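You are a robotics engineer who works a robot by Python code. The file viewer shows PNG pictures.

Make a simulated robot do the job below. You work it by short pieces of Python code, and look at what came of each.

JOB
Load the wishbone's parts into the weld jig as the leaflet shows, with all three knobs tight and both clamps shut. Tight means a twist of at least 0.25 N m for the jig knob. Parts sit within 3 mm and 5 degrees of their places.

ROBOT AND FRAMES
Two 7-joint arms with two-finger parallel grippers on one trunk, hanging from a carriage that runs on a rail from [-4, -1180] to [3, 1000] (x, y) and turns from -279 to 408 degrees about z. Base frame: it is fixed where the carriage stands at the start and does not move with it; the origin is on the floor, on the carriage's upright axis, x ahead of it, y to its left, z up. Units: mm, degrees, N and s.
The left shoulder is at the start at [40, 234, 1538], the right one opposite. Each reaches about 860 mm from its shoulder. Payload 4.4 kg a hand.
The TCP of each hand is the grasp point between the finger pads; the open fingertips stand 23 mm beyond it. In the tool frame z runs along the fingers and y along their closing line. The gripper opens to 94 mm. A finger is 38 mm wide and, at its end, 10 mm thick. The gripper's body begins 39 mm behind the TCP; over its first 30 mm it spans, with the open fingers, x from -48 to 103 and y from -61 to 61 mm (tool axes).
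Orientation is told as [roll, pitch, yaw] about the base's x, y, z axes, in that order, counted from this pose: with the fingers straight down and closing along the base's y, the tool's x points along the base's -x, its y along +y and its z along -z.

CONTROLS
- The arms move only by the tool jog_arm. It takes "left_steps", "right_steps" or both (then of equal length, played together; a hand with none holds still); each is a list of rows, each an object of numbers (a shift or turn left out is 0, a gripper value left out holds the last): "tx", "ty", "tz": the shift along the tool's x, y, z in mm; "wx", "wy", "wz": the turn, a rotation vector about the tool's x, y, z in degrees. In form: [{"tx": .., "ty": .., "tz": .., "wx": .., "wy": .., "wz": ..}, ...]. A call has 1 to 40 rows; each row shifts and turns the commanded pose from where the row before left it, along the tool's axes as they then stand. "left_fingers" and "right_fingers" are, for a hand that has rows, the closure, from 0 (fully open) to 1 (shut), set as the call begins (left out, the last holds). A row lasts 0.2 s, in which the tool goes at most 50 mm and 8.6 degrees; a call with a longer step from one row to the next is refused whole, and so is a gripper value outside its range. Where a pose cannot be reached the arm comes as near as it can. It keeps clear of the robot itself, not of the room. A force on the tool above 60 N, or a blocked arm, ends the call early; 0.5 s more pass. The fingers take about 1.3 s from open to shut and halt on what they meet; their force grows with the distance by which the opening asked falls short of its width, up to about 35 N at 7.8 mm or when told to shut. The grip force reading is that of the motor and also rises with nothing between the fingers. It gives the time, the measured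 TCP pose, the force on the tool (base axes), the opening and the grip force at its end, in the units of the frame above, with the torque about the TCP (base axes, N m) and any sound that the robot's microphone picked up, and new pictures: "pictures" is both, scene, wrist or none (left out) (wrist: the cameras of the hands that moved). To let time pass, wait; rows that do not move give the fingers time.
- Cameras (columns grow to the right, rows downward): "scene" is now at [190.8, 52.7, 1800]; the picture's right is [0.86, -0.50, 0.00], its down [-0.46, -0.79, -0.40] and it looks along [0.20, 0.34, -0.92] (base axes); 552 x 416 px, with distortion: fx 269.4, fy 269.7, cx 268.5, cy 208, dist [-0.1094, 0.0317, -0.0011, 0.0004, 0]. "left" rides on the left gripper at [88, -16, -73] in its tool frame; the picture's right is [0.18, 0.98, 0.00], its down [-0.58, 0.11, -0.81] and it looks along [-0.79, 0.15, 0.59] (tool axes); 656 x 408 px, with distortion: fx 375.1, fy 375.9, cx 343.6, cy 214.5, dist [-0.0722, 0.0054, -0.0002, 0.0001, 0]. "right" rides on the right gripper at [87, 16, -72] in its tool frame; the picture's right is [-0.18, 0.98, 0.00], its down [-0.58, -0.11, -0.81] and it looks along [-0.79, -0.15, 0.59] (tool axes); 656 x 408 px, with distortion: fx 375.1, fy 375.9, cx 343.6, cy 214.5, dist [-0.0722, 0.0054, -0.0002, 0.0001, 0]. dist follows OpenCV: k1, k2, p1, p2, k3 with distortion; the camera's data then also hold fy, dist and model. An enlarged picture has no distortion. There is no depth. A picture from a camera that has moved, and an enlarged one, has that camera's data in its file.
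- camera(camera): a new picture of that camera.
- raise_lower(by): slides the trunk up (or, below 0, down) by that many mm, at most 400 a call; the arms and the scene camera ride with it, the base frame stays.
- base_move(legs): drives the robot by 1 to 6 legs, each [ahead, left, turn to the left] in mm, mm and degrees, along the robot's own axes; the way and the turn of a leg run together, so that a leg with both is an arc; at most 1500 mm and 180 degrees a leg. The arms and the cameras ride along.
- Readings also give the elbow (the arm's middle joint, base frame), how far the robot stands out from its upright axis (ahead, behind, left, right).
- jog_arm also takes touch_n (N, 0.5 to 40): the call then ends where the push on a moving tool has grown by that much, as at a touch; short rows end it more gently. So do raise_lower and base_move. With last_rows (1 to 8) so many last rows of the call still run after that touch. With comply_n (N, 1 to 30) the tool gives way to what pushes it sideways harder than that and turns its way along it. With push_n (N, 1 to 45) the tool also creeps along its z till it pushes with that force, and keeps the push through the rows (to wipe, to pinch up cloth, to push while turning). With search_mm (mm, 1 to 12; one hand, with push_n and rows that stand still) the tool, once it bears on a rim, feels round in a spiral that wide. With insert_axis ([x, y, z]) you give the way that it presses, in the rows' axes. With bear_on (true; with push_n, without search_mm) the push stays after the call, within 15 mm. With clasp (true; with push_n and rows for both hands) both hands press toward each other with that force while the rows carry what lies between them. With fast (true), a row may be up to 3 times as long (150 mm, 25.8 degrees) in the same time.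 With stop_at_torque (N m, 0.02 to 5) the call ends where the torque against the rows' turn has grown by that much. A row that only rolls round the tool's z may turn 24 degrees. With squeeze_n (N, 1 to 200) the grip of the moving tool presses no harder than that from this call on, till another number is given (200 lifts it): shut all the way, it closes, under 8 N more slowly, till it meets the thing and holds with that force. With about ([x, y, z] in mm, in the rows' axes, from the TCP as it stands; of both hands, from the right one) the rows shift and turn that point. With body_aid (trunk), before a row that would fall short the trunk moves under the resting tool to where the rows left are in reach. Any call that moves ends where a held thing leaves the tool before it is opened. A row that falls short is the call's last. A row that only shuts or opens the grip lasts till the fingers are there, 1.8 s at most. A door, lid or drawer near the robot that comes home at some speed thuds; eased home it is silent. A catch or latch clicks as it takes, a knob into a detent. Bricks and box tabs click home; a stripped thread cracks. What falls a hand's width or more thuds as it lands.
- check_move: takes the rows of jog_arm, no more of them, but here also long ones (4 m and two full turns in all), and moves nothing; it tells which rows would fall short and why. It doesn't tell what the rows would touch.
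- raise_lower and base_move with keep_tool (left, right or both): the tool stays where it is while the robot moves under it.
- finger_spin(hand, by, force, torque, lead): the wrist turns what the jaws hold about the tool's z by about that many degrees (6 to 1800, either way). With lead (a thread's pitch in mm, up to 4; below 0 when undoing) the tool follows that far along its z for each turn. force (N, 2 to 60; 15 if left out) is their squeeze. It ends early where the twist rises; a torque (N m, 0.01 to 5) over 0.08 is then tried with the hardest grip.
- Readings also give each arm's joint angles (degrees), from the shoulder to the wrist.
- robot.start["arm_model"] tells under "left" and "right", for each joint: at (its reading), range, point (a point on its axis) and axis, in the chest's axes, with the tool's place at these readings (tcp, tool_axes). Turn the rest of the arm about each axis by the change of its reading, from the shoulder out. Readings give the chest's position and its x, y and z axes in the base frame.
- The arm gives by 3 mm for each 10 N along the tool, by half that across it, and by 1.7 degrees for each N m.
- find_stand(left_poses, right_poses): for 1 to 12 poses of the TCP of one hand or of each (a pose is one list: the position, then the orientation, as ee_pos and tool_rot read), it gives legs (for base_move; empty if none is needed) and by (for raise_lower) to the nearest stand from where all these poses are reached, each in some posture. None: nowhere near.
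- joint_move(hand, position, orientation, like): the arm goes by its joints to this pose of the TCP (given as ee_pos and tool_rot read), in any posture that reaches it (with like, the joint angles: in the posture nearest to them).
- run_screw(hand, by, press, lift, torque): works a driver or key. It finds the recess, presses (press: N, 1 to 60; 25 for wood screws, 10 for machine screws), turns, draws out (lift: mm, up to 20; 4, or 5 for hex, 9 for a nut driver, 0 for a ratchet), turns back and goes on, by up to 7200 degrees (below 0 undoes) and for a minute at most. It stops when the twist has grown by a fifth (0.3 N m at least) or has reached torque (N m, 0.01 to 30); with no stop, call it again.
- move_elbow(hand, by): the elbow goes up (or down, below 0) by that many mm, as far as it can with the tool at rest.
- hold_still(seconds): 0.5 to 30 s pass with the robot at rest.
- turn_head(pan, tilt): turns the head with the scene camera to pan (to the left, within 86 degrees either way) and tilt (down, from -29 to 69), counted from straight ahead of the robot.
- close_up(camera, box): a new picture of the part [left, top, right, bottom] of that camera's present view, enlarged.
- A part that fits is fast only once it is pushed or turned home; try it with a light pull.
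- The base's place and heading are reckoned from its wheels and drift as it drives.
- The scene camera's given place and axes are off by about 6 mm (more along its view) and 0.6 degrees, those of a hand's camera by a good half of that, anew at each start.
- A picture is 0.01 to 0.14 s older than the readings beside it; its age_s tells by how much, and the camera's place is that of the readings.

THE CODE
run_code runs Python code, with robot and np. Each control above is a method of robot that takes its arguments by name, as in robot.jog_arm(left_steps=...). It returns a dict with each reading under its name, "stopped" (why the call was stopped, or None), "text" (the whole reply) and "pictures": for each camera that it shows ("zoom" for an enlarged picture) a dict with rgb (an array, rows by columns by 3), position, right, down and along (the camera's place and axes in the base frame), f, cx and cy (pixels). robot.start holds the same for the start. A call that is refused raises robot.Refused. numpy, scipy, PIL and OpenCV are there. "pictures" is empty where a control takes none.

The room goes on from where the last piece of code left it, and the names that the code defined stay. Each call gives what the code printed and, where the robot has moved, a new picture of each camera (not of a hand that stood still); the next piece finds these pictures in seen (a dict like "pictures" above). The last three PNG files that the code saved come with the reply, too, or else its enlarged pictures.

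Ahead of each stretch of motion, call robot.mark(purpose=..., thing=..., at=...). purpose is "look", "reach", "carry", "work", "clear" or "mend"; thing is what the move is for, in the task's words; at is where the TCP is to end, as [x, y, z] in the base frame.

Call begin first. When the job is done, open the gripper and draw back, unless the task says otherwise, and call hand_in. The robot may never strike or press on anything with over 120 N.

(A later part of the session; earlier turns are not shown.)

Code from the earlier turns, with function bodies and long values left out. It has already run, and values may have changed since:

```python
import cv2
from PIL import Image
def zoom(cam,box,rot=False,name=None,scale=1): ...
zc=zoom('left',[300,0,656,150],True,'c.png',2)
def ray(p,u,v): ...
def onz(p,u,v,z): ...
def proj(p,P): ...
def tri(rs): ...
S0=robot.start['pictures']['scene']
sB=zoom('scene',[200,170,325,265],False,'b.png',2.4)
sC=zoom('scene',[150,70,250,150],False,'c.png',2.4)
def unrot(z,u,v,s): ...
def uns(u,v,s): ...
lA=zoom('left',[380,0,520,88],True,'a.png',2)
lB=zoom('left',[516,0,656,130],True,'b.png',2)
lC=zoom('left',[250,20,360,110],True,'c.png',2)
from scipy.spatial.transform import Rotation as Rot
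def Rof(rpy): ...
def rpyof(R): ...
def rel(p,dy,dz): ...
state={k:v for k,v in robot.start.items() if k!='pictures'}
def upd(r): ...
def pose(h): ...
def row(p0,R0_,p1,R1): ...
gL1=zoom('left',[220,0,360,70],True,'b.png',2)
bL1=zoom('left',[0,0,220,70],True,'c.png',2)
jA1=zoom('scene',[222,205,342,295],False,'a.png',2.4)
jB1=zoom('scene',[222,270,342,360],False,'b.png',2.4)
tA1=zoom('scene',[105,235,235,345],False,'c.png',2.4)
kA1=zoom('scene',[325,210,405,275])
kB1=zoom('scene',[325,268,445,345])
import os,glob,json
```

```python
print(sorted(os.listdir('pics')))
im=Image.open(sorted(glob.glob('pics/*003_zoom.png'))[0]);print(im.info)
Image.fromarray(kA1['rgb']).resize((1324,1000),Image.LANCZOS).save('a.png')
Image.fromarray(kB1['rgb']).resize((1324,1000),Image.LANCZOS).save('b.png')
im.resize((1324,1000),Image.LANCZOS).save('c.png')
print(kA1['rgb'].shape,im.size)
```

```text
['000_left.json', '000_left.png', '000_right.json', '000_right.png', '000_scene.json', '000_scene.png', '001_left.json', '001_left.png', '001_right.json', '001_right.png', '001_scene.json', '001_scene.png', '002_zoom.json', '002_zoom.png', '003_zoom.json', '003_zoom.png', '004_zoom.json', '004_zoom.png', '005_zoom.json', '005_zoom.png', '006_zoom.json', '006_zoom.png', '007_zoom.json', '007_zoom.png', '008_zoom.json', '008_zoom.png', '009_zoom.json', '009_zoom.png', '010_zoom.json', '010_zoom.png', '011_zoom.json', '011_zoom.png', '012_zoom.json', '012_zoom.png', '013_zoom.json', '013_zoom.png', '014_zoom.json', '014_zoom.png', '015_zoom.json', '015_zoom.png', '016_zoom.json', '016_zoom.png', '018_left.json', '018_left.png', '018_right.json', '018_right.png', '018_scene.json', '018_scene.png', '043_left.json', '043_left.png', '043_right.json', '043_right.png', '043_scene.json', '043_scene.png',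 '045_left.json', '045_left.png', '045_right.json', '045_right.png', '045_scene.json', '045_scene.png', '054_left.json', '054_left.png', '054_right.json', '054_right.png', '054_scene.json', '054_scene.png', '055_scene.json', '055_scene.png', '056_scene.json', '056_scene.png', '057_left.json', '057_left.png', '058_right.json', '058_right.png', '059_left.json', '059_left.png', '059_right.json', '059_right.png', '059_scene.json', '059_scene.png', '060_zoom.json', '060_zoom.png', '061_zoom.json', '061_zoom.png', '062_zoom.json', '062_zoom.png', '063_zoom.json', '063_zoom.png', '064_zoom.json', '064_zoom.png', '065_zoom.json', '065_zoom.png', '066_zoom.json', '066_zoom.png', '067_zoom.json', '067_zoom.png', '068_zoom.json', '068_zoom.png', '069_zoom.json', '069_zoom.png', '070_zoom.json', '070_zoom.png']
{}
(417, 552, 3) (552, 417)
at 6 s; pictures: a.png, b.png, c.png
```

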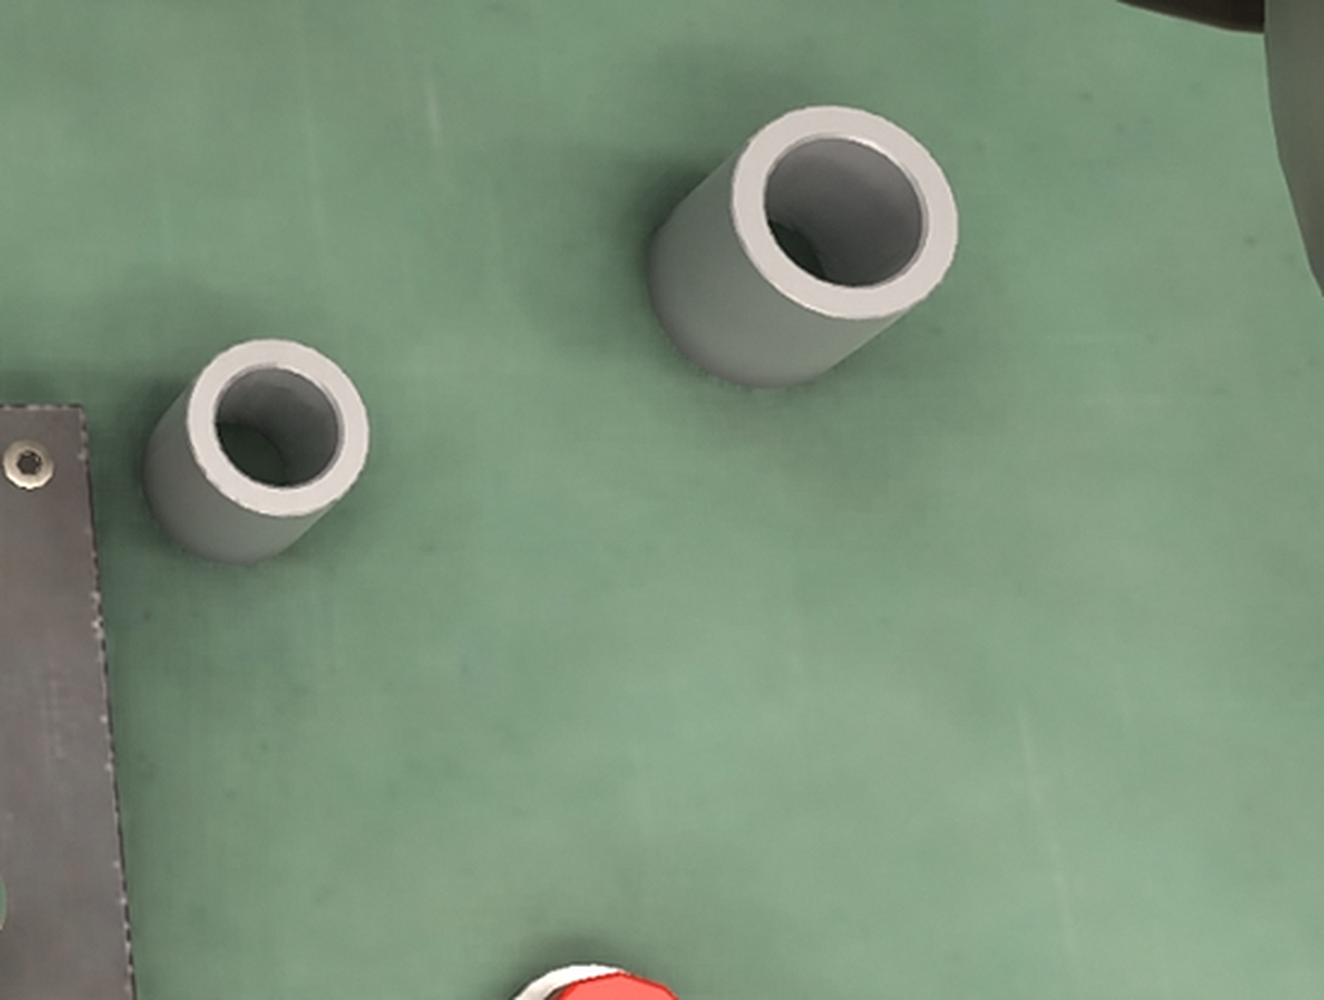

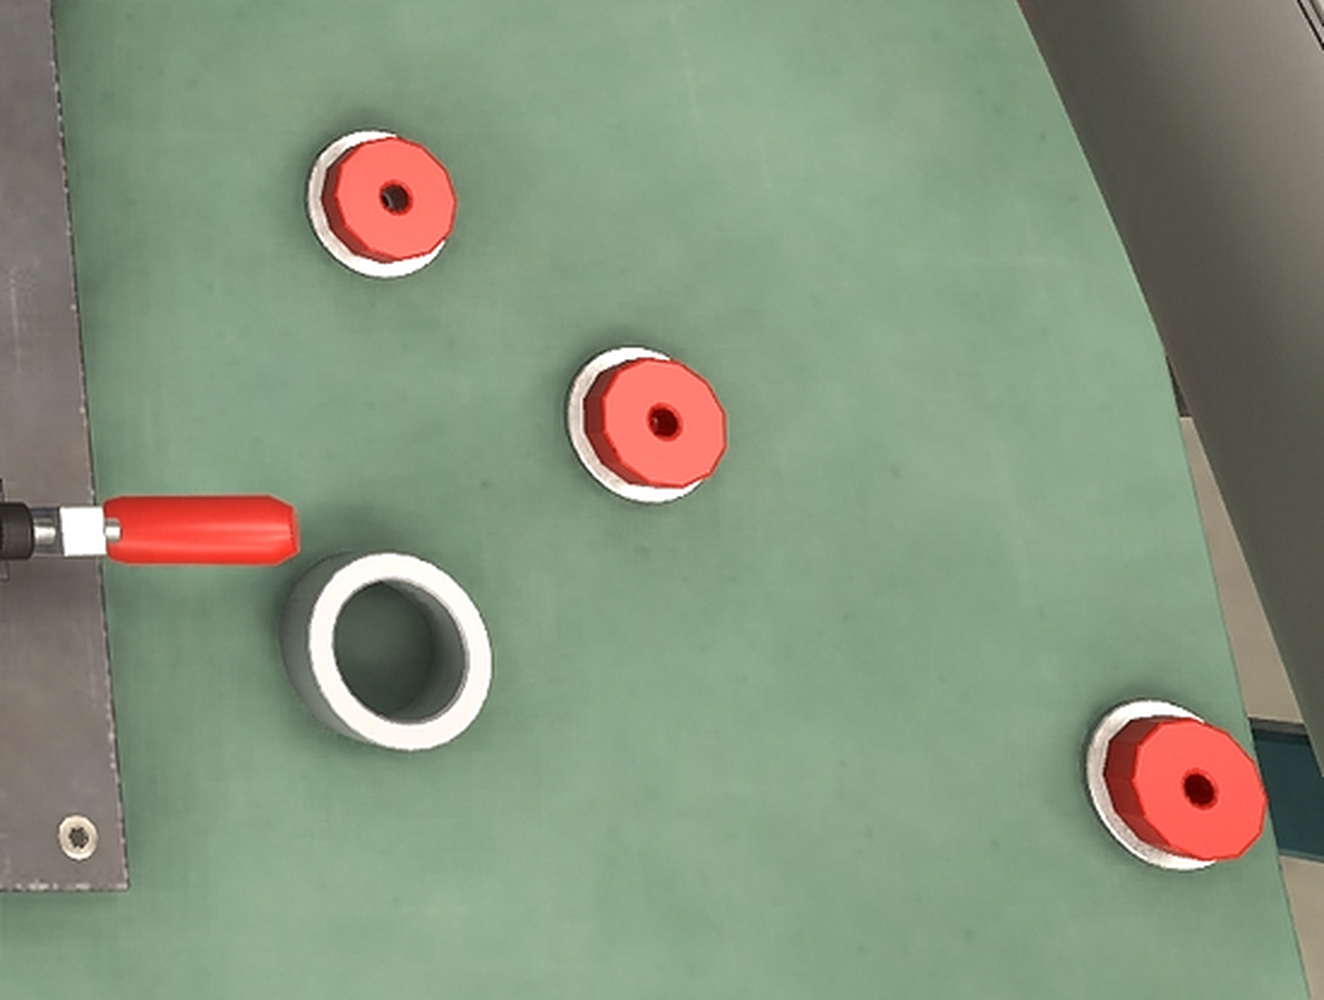

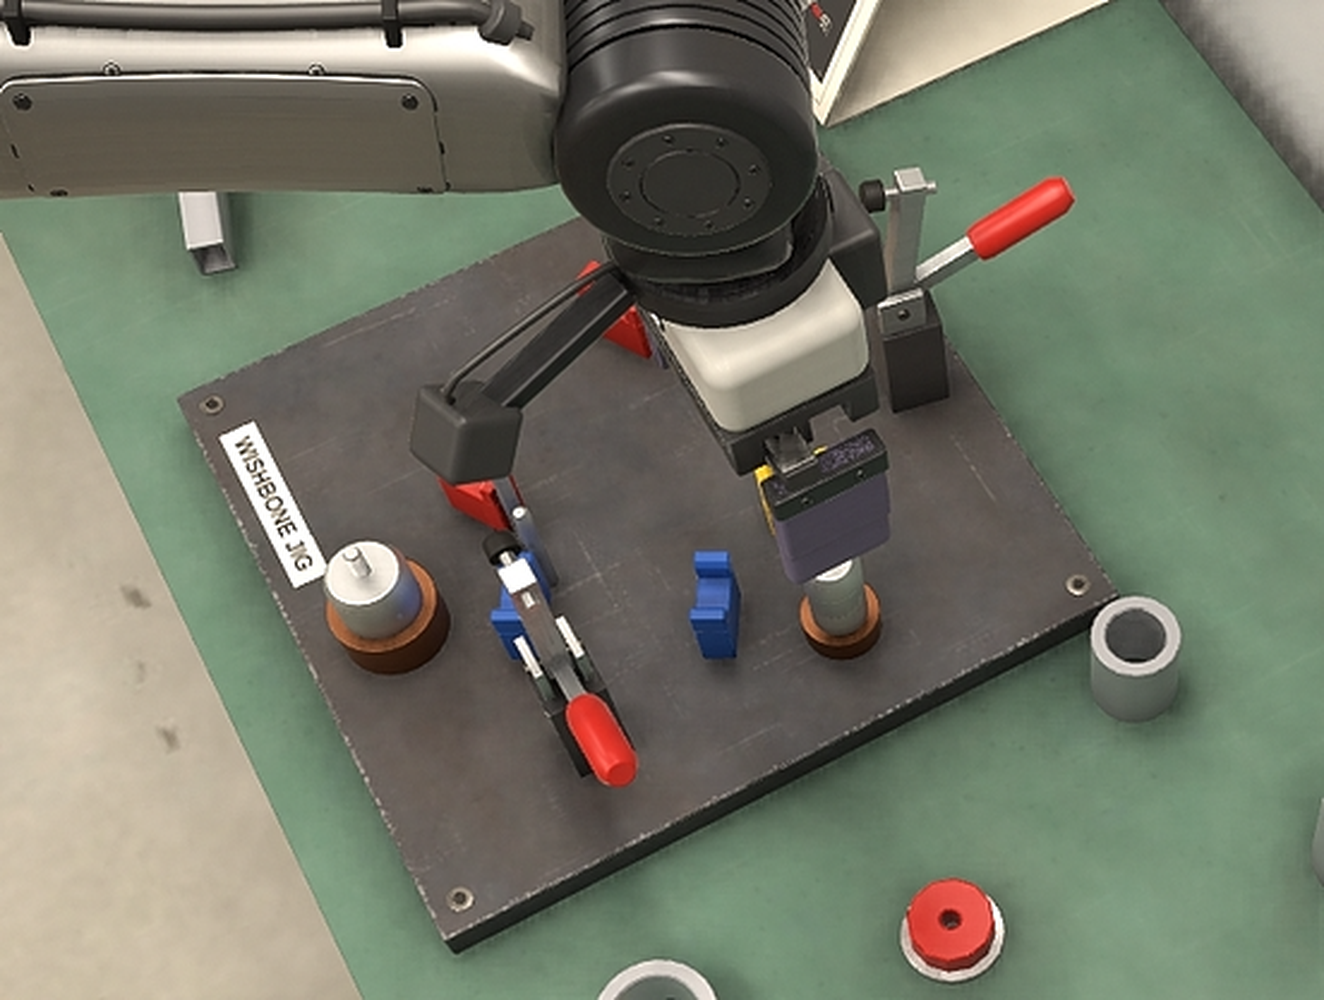

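```python
from scipy.optimize import least_squares
j=json.load(open('pics/003_zoom.json'));print(j)
z003={k:(np.array(v) if isinstance(v,list) else v) for k,v in j.items()}; z003['rgb']=np.array(im.convert('RGB'))
V={}
def addview(name,z,cam,grp,stand,scale,rot):
    V[name]=dict(z=z,cam=cam,grp=grp,stand=stand,scale=scale,rot=rot)
for n,z in dict(sB=sB,sC=sC,z003=z003).items(): addview(n,z,'scene','s0',0,1324/552,False)
addview('S0',S0,'scene','s0',0,1,False)
for n,z in dict(zc=zc,lA=lA,lB=lB,lC=lC).items(): addview(n,z,'left','l0',0,2,True)
for n,z in dict(jA1=jA1,jB1=jB1,tA1=tA1,kA1=kA1,kB1=kB1).items(): addview(n,z,'scene','s1',1,1324/552,False)
for n,z in dict(gL1=gL1,bL1=bL1).items(): addview(n,z,'left','l1',1,2,True)
def topix(n,u,v):
    w=V[n]; return unrot(w['z'],u,v,w['scale']) if w['rot'] else uns(u,v,w['scale'])
def todisp(n,uv):
    w=V[n];uv=np.array(uv,float).copy();h,ww=w['z']['rgb'].shape[:2]
    if w['rot']: uv=np.array([ww-1,h-1])-uv
    return (uv+.5)*w['scale']-.5
OBS={
'bFL':[('jA1',159,402),('zc',279,341),('lB',656,70),('tA1',1263,56)],
'bFR':[('jA1',1121,397),('sB',736,98),('zc',1168,492),('lC',334,327),('kA1',29,464),('z003',1078,584)],
'bNL':[('jB1',131,782),('tA1',1226,927),('z003',211,404)],
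'bNR':[('jB1',1188,779),('kB1',78,837),('z003',460,899)],
'stA':[('jA1',219,536),('zc',84,337),('lB',333,60),('tA1',1309,159)],
'stB':[('jA1',1071,702),('zc',899,703),('lA',950,662)],
'stC':[('jB1',703,685),('z003',351,553)],
'pinR':[('jB1',742,395),('z003',519,513),('sB',15,5)],
'slS':[('kA1',278,427),('sB',811,163),('lC',788,251),('z003',1136,634)],
'slM':[('kA1',845,211),('sB',1128,382)],
'slB':[('kB1',400,651),('sB',192,658)],
'k1':[('kB1',396,198),('sB',571,529),('z003',950,918)],
'k2':[('kB1',665,422),('sB',498,809)],
'k3':[('kB1',1200,789),('S0',239.3,299.6)],
'arm1':[('jA1',712,272),('sC',1259,756),('z003',909,178)],
'arm2':[('jB1',1193,462),('z003',517,576),('kB1',83,531),('sB',17,87)],
'h2':[('kB1',295,529),('sB',146,338),('z003',621,771)],
'h1':[('jA1',746,73),('z003',1066,187)],
'gh1':[('tA1',436,154),('gL1',475,505),('sC',626,194)],
'gh2':[('tA1',497,164),('gL1',735,586),('sC',640,235)],
'gc1':[('tA1',346,91),('gL1',106,209),('sC',649,110)],
'gc2':[('tA1',623,136),('gL1',1261,546),('sC',715,297)],
'gc3':[('tA1',368,217),('gL1',191,725),('sC',546,187)],
'gc4':[('tA1',523,244),('sC',581,290)],
'tab1':[('tA1',409,104),('gL1',439,257)],
'tab2':[('tA1',502,119),('gL1',842,372)],
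'blu1':[('tA1',702,56),('bL1',146,454),('sC',811,299)],
'blu2':[('tA1',694,100),('bL1',155,550),('sC',771,315)],
'blu3':[('tA1',1093,71),('bL1',1143,657)],
'blu4':[('tA1',1090,117),('bL1',1196,770)],
'red1':[('tA1',349,338),('sC',416,196)],
'red2':[('tA1',341,387),('sC',375,214)],
'yel1':[('tA1',480,649),('sC',209,412)],
'yel2':[('tA1',457,700),('sC',159,421)],
'yel3':[('tA1',991,802),('sC',275,849)],
'yel4':[('tA1',971,856),('sC',222,859)],
'cY1':[('jA1',448,548),('lB',820,262),('zc',379,459)],
'cY2':[('jA1',811,616),('lA',459,403),('zc',704,601)],
'cR1':[('jA1',394,731),('lB',477,552),('zc',169,635)],
}
CAMS=['scene','left','right']
FIT={}
def corrected(n,X):
    w=V[n];z=w['z'];R=np.stack([z['right'],z['down'],z['along']],1);p=np.array(z['position'],float)
    c=X['cam'][w['cam']];g=X['grp'].get(w['grp'],np.zeros(6))
    p=p+R@c[:3]+g[:3];R=Rot.from_rotvec(np.radians(g[3:])).as_matrix()@R@Rot.from_rotvec(np.radians(c[3:])).as_matrix()
    if w['stand']==0:
        b=X['base'];Q=Rot.from_euler('z',b[2],degrees=True).as_matrix();p=Q@p+[b[0],b[1],0];R=Q@R
    o=dict(z);o.update(position=p,right=R[:,0],down=R[:,1],along=R[:,2]);return o
EXTRA=[]
def BA(verbose=True,gs=(0.6,0.06)):
    names=list(OBS);grps=sorted({V[o[0]]['grp'] for n in names for o in OBS[n]})
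    def unpack(x):
        X={'cam':{c:x[6*i:6*i+6] for i,c in enumerate(CAMS)},'base':x[18:21]}
        X['grp']={g:x[21+6*i:27+6*i] for i,g in enumerate(grps)};k=21+6*len(grps)
        X['P']={n:x[k+3*i:k+3*i+3] for i,n in enumerate(names)};return X
    x0=np.zeros(21+6*len(grps)+3*len(names));k=21+6*len(grps)
    for i,n in enumerate(names):
        x0[k+3*i:k+3*i+3]=tri([ray(V[o[0]]['z'],*topix(*o[:3])) for o in OBS[n]])[0] if len({V[o[0]]['grp'] for o in OBS[n]})>1 else onz(V[OBS[n][0][0]]['z'],*topix(*OBS[n][0][:3]),880)
    byv={}
    for n in names:
        for o in OBS[n]: byv.setdefault(o[0],[]).append((n,topix(*o[:3]),o[3] if len(o)>3 else 0.8))
    def res(x,det=False):
        X=unpack(x);r=[];D=[]
        for vn,l in byv.items():
            c=corrected(vn,X);e=(proj(c,[X['P'][n] for n,_,_ in l])-np.array([u for _,u,_ in l]))
            r.append((e/np.array([s for _,_,s in l])[:,None]).ravel())
            if det: D+=[(n,vn,ee.round(1)) for (n,_,_),ee in zip(l,e) if np.abs(ee).max()>1.6]
        if det: return D
        r.append(X['cam']['scene']/[3,3,5,.4,.4,.4]);r.append(X['cam']['left']/[2,2,2.5,.25,.25,.25]);r.append(X['cam']['right']/[2,2,2.5,.25,.25,.25]);r.append(X['base']/[6,6,.4])
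        for g in grps: r.append(X['grp'][g]/np.repeat((1.0,0.15) if g[0]=='s' else gs,3))
        for f in EXTRA: r.append(np.atleast_1d(f(X)))
        return np.concatenate(r)
    s=least_squares(res,x0,loss='soft_l1',f_scale=2,x_scale='jac');X=unpack(s.x);FIT.clear();FIT.update(X)
    C=np.linalg.inv(s.jac.T@s.jac);sd=unpack(np.sqrt(np.diag(C)));FIT['sd']=sd
    if verbose:
        print('cost',s.cost,len(s.fun));print({c:X['cam'][c].round(2) for c in CAMS},X['base'].round(2));print('big',res(s.x,True))
    return X
EXTRA.append(lambda X:(np.array([X['P'][n][2] for n in('bFR','bNL','bNR')])-X['P']['bFL'][2])/0.3)
EXTRA.append(lambda X:(np.array([X['P'][n][2] for n in('k2','k3')])-X['P']['k1'][2])/0.3)
EXTRA.append(lambda X:(np.array([X['P'][n][2] for n in('blu2','blu3','blu4')])-X['P']['blu1'][2])/0.4)
np.set_printoptions(suppress=True,linewidth=160)
X=BA()
for n,P in X['P'].items(): print(n,P.round(1),FIT['sd']['P'][n].round(1))
```

```text
{'position': [190.8, 52.7, 1800.0], 'right': [0.8633, -0.5046, 0.0], 'down': [-0.463, -0.7921, -0.3979], 'along': [0.2008, 0.3435, -0.9174], 'f': 908.4, 'cx': 446.2, 'cy': 341.3, 'age_s': 0.038}
cost 13.511363798941222 267
{'scene': array([ 0.63,  2.54, -2.27,  0.09, -0.39,  0.04]), 'left': array([-0.2 ,  0.32,  0.56,  0.07,  0.01, -0.06]), 'right': array([ 0., -0.,  0.,  0., -0., -0.])} [-0.2  -1.31  0.01]
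big []
bFL [451.5 813.9 881.2] [2.6 2.1 3.3]
bFR [451.3 503.8 881.2] [2.9 2.9 3.3]
bNL [127.1 814.5 881.2] [2.5 1.9 3.3]
bNR [126.5 504.4 881.2] [3.  2.7 3.3]
stA [390.7 784.4 963.8] [2.4 2.  2.9]
stB [342.7 541.7 959. ] [2.7 2.6 3.2]
stC [156.9 649.5 950. ] [2.6 2.2 3.5]
pinR [231.4 635.7 942.2] [2.5 2.2 3.3]
slS [452.3 452.1 909.4] [2.9 3.2 3.2]
slM [499.6 319.5 919.9] [3.3 3.8 3.3]
slB [178.2 403.2 891.8] [3.1 3.2 3.5]
k1 [313.8 382.9 882.4] [3.  3.3 3.4]
k2 [244.  306.8 882.4] [3.3 3.6 3.4]
k3 [138.  162.6 882.4] [3.8 4.4 3.4]
arm1 [ 447.7  644.4 1032.2] [2.5 2.3 3. ]
arm2 [ 213.7  532.6 1054.1] [2.6 2.5 2.9]
h2 [ 213.5  463.  1001.4] [2.8 2.8 3.1]
h1 [519.6 630.2 996.8] [2.8 2.5 3.3]
gh1 [ 415.8 1158.6  867.4] [2.7 2.1 3.7]
gh2 [ 410.7 1131.1  870.4] [2.6 2.  3.7]
gc1 [ 444.9 1204.5  862.2] [2.9 2.3 3.9]
gc2 [ 421.6 1078.1  876.3] [2.6 1.9 3.5]
gc3 [ 390.6 1185.2  862.5] [2.7 2.2 3.9]
gc4 [ 377.8 1115.2  870.5] [2.6 2.5 4. ]
tab1 [ 433.2 1165.3  884.4] [2.9 2.1 3.9]
tab2 [ 424.8 1122.7  890.2] [2.7 2.  3.7]
blu1 [ 452.1 1046.9  885.1] [2.7 1.9 3.4]
blu2 [ 433.7 1047.8  885. ] [2.6 1.9 3.4]
blu3 [444.4 882.7 885.2] [2.6 2.  3.4]
blu4 [426.  883.8 885. ] [2.6 2.  3.4]
red1 [ 336.7 1166.1  896.3] [2.6 2.7 4. ]
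red2 [ 318.6 1166.3  895.4] [2.6 2.7 4. ]
yel1 [ 223.3 1093.1  902.3] [2.4 2.4 3.8]
yel2 [ 205.5 1098.7  902.2] [2.4 2.4 3.8]
yel3 [169.3 902.8 884.7] [2.4 2.  3.7]
yel4 [151.2 908.8 884.3] [2.4 2.  3.8]
cY1 [396.5 719.3 918.9] [2.5 2.2 3.1]
cY2 [374.7 610.4 919.1] [2.6 2.4 3.2]
cR1 [341.4 735.2 921. ] [2.4 2.1 3.1]
at 6 s; pictures: none, as the robot has not moved
```

```python
hR1=zoom('scene',[215,60,305,165],False,'a.png',2.4)
hL1=zoom('scene',[0,220,115,320],False,'b.png',2.4)
hL0=z003
print(state['left_ee_pos'],state['right_ee_pos'])
```

```text
[317.7, 1176.9, 1162.4] [624.5, 720.5, 1235.3]
at 6 s; pictures: a.png, b.png
```

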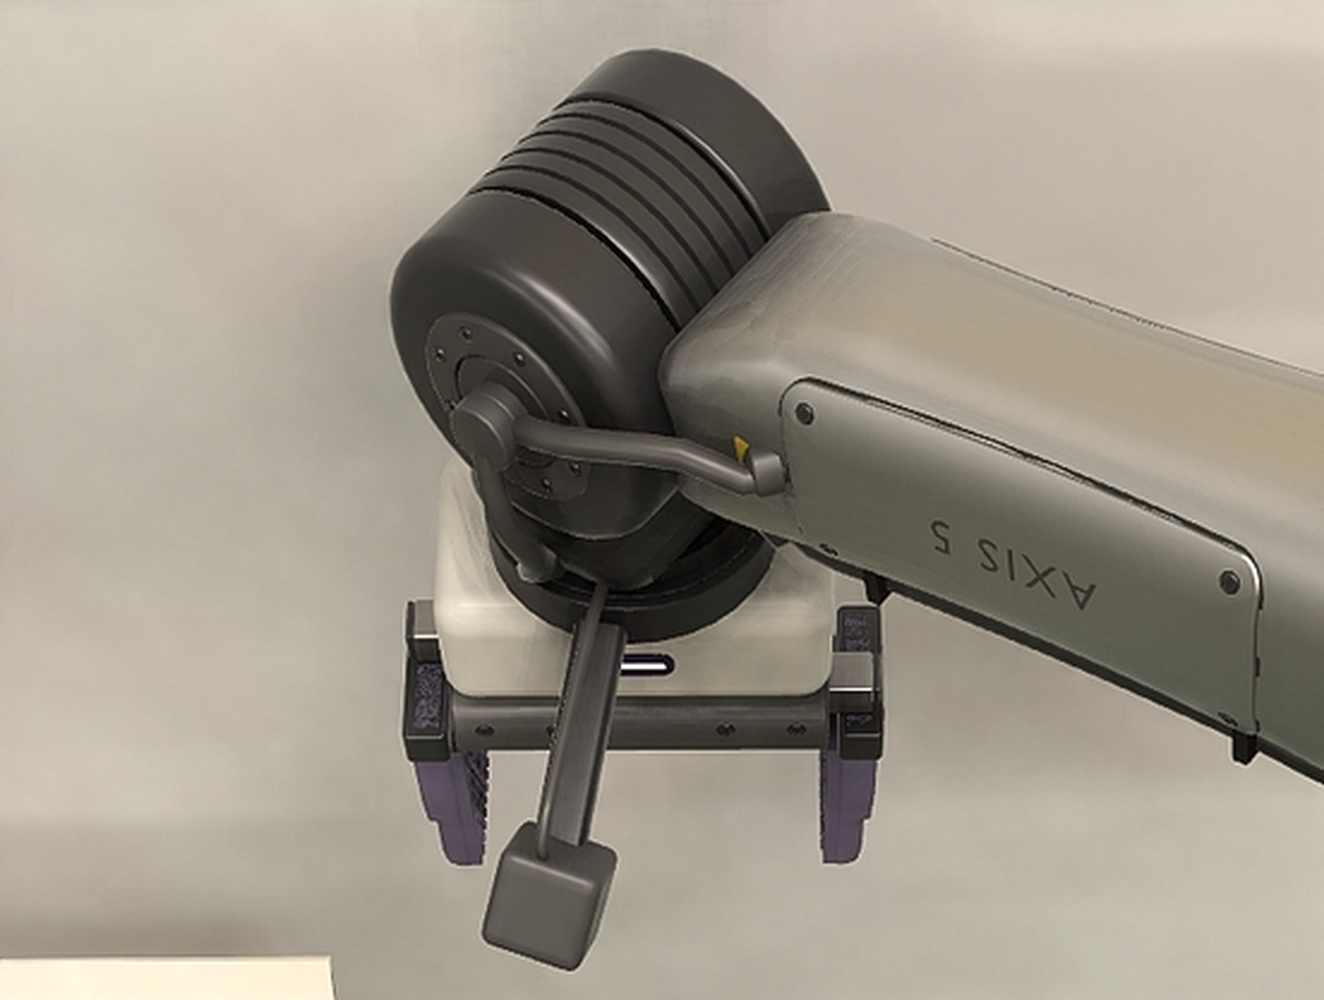

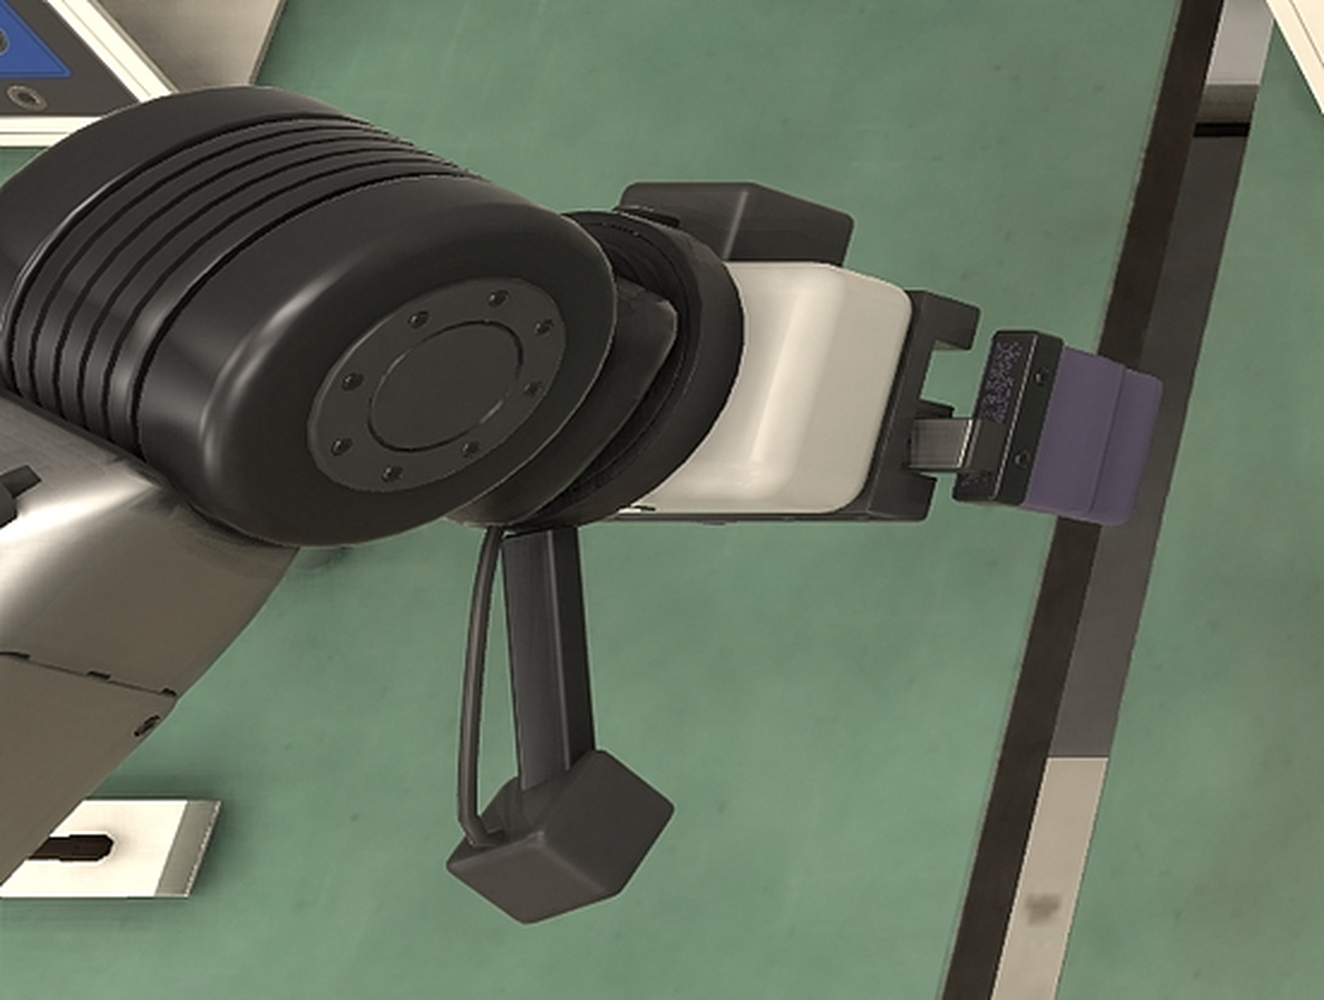

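```python
from scipy.ndimage import map_coordinates,gaussian_filter
def cv_(n): return corrected(n,FIT)
def circ(c,r,n=48,R=np.eye(3)):
    a=np.linspace(0,2*np.pi,n,endpoint=False);return np.array(c)+ (R@np.stack([r*np.cos(a),r*np.sin(a),0*a])).T
def show(n,curves,name='a.png',cam=None,crop=None,k=1,color=(0,255,255)):
    w=V[n];c=cam or cv_(n);im=w['z']['rgb']
    if w['rot']: im=im[::-1,::-1]
    s=w['scale']*k;im=cv2.resize(np.ascontiguousarray(im),None,fx=s,fy=s,interpolation=cv2.INTER_CUBIC)
    for cu in curves:
        uv=(todisp(n,proj(c,cu))+.5)*k-.5
        for u,v in uv:
            if abs(u)<1e4 and abs(v)<1e4: cv2.circle(im,(int(round(u*8)),int(round(v*8))),10,color,-1,cv2.LINE_AA,3)
    if crop: im=im[int(crop[1]*k):int(crop[3]*k),int(crop[0]*k):int(crop[2]*k)]
    if name: Image.fromarray(im).save(name)
    return im
def boxpts(x0,x1,y0,y1,z0,z1,st=4):
    P=[]
    xs=np.linspace(x0,x1,max(2,int((x1-x0)/st)+1));ys=np.linspace(y0,y1,max(2,int((y1-y0)/st)+1));zs=np.linspace(z0,z1,max(2,int((z1-z0)/st)+1))
    for y in(y0,y1):
        for z in(z0,z1): P+=[(x,y,z) for x in xs]
    for x in(x0,x1):
        for z in(z0,z1): P+=[(x,y,z) for y in ys]
        for y in(y0,y1): P+=[(x,y,z) for z in zs]
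    return np.array(P)
def handboxes(h,g):
    s=-1 if h=='left' else 1
    B=[(-28,28,-53,53,-95,-39),(-48,-28,-25,25,-95,-55)]
    for q in(1,-1):
        for (xw,t,z0,z1) in((19,10,-5,23),(20,13,-28,-5),(22,14,-39,-28)):
            a,b=sorted((q*g/2,q*(g/2+t)));B.append((-xw,xw,a,b,z0,z1))
    return B
def handcaps(h):
    s=-1 if h=='left' else 1
    return [((98,18*s,-80),(98,18*s,-80),22),((30,6*s,-112),(90,17*s,-88),12),((0,0,-110),(0,0,-162),37),((0,0,-162),(0,0,-162),60)]
addview('hL1',hL1,'scene','s1',1,1324/552,False);addview('hR1',hR1,'scene','s1',1,1324/552,False)
for h,n,f in(('left','hL1','a.png'),('right','hR1','b.png')):
    p,R=pose(h);cs=[p+boxpts(*b)@R.T for b in handboxes(h,94)]
    c=handcaps(h)[0];cs+=[p+circ(c[0],c[2])@R.T,p+circ([0,0,-107],36)@R.T]
    show(n,cs,f)
```

```text
at 6 s; pictures: a.png, b.png
```

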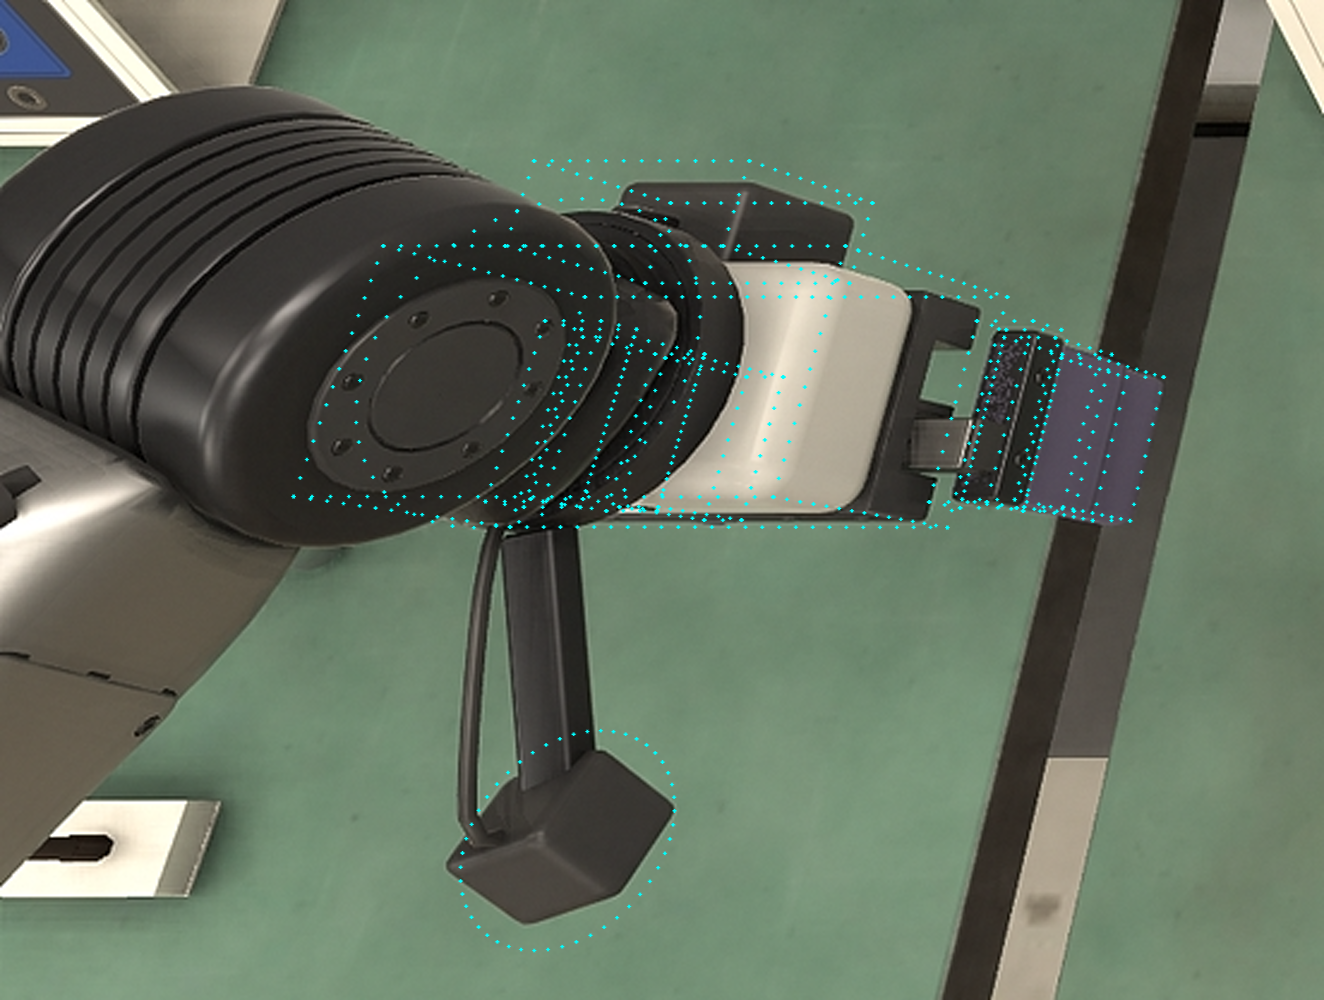

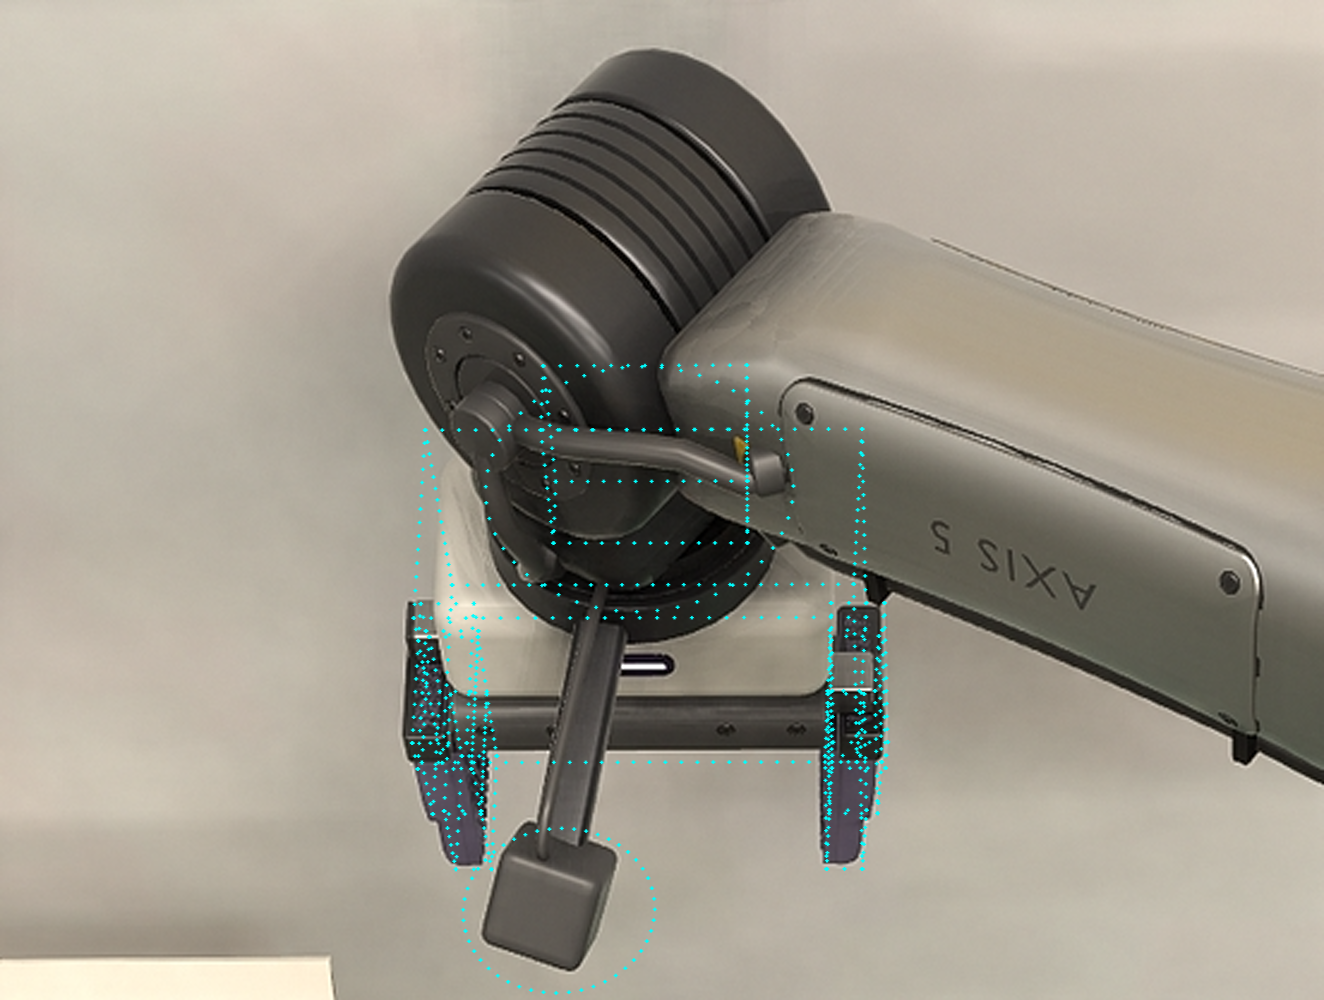

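```python
_G={}
def gray(n):
    if n not in _G: _G[n]=gaussian_filter(V[n]['z']['rgb'].astype(float),(0.6,0.6,0))
    return _G[n]
def edgefit(items,p0,free=None,ws=(5,3,2,1.5),cams=None,prior=None,thr=4):
    # items: list of (view, fun(params)->(N,3) ordered points on a curve)
    p=np.array(p0,float);free=list(range(len(p))) if free is None else free
    C={n:(cams[n] if cams and n in cams else cv_(n)) for n,_ in items}
    for w in ws:
        T=[]
        for n,f in items:
            uv=proj(C[n],f(p));t=np.gradient(uv,axis=0);t/=np.linalg.norm(t,axis=1)[:,None]+1e-9;nr=np.stack([-t[:,1],t[:,0]],1)
            s=np.arange(-w-.5,w+.51,.25);Q=uv[:,None]+s[None,:,None]*nr[:,None];im=gray(n)
            I=np.stack([map_coordinates(im[...,c],[Q[...,1],Q[...,0]],order=3,prefilter=False,mode='nearest') for c in range(3)],-1)
            g=np.linalg.norm(I[:,4:]-I[:,:-4],axis=-1);ss=s[2:-2];k=g.argmax(1)
            ok=(g.max(1)>thr)&(k>0)&(k<len(ss)-1)&(uv[:,0]>2)&(uv[:,1]>2)&(uv[:,0]<im.shape[1]-3)&(uv[:,1]<im.shape[0]-3)
            T.append((n,f,uv+ss[k][:,None]*nr,nr,ok))
        def res(x):
            q=p.copy();q[free]=x
            r=[(((proj(C[n],f(q))-tg)*nr).sum(1))[ok] for n,f,tg,nr,ok in T]
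            if prior is not None: r.append(np.atleast_1d(prior(q)))
            return np.concatenate(r)
        s=least_squares(res,p[free],loss='cauchy',f_scale=0.5);p[free]=s.x
    return p,float(np.median(np.abs(s.fun))),len(s.fun)
P=FIT['P']
def ringfit(vs,c,ro,ri):
    it=[(v,lambda p:circ(p[:3],p[3])) for v in vs]+[(v,lambda p:circ(p[:3],p[4])) for v in vs]
    return edgefit(it,list(c)+[ro,ri],ws=(4,2,1.5))
G={}
for n,vs,ro,ri in[('slS',['kA1','sB','lC'],19,12.7),('slM',['kA1','sB'],22.5,15.7),('slB',['kB1','sB'],25,18.5)]:
    G[n],e,k=ringfit(vs,P[n],ro,ri);print(n,G[n].round(2),e,k)
# bottom circles
def arc(c,r,a0,a1,n=24):
    a=np.radians(np.linspace(a0,a1,n));return np.array(c)+np.stack([r*np.cos(a),r*np.sin(a),0*a],1)
g=G['slS'];print('bench',edgefit([('lC',lambda p:arc([g[0],g[1],p[0]],g[3],110,240))],[863],ws=(8,4,2),thr=1))
# posts: collar top, post
cs=[]
for n,vs,zc_,rc,zp,rp in[('stA',['jA1','lB'],889,24,948,13),('stB',['jA1','z003'],894,20,944,10),('stC',['jB1','z003'],905,26,935,16)]:
    c=P[n]
    cs+=[circ([c[0],c[1],zc_],rc),circ([c[0],c[1],zp],rp),circ(c,3)]
show('jA1',cs,'a.png');show('lB',cs,'b.png');show('z003',cs,'c.png',crop=(250,450,950,750),k=2)
```

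```text
slS [452.23 452.22 909.62  20.68  14.01] 0.2567443035755468 264
slM [499.65 319.69 919.27  25.66  18.1 ] 0.24382554915791083 190
slB [178.12 403.35 891.79  27.54  20.4 ] 0.23527829093480382 192
bench (array([860.8752658]), 0.2574834127971575, 18)
at 6 s; pictures: a.png, b.png, c.png
```

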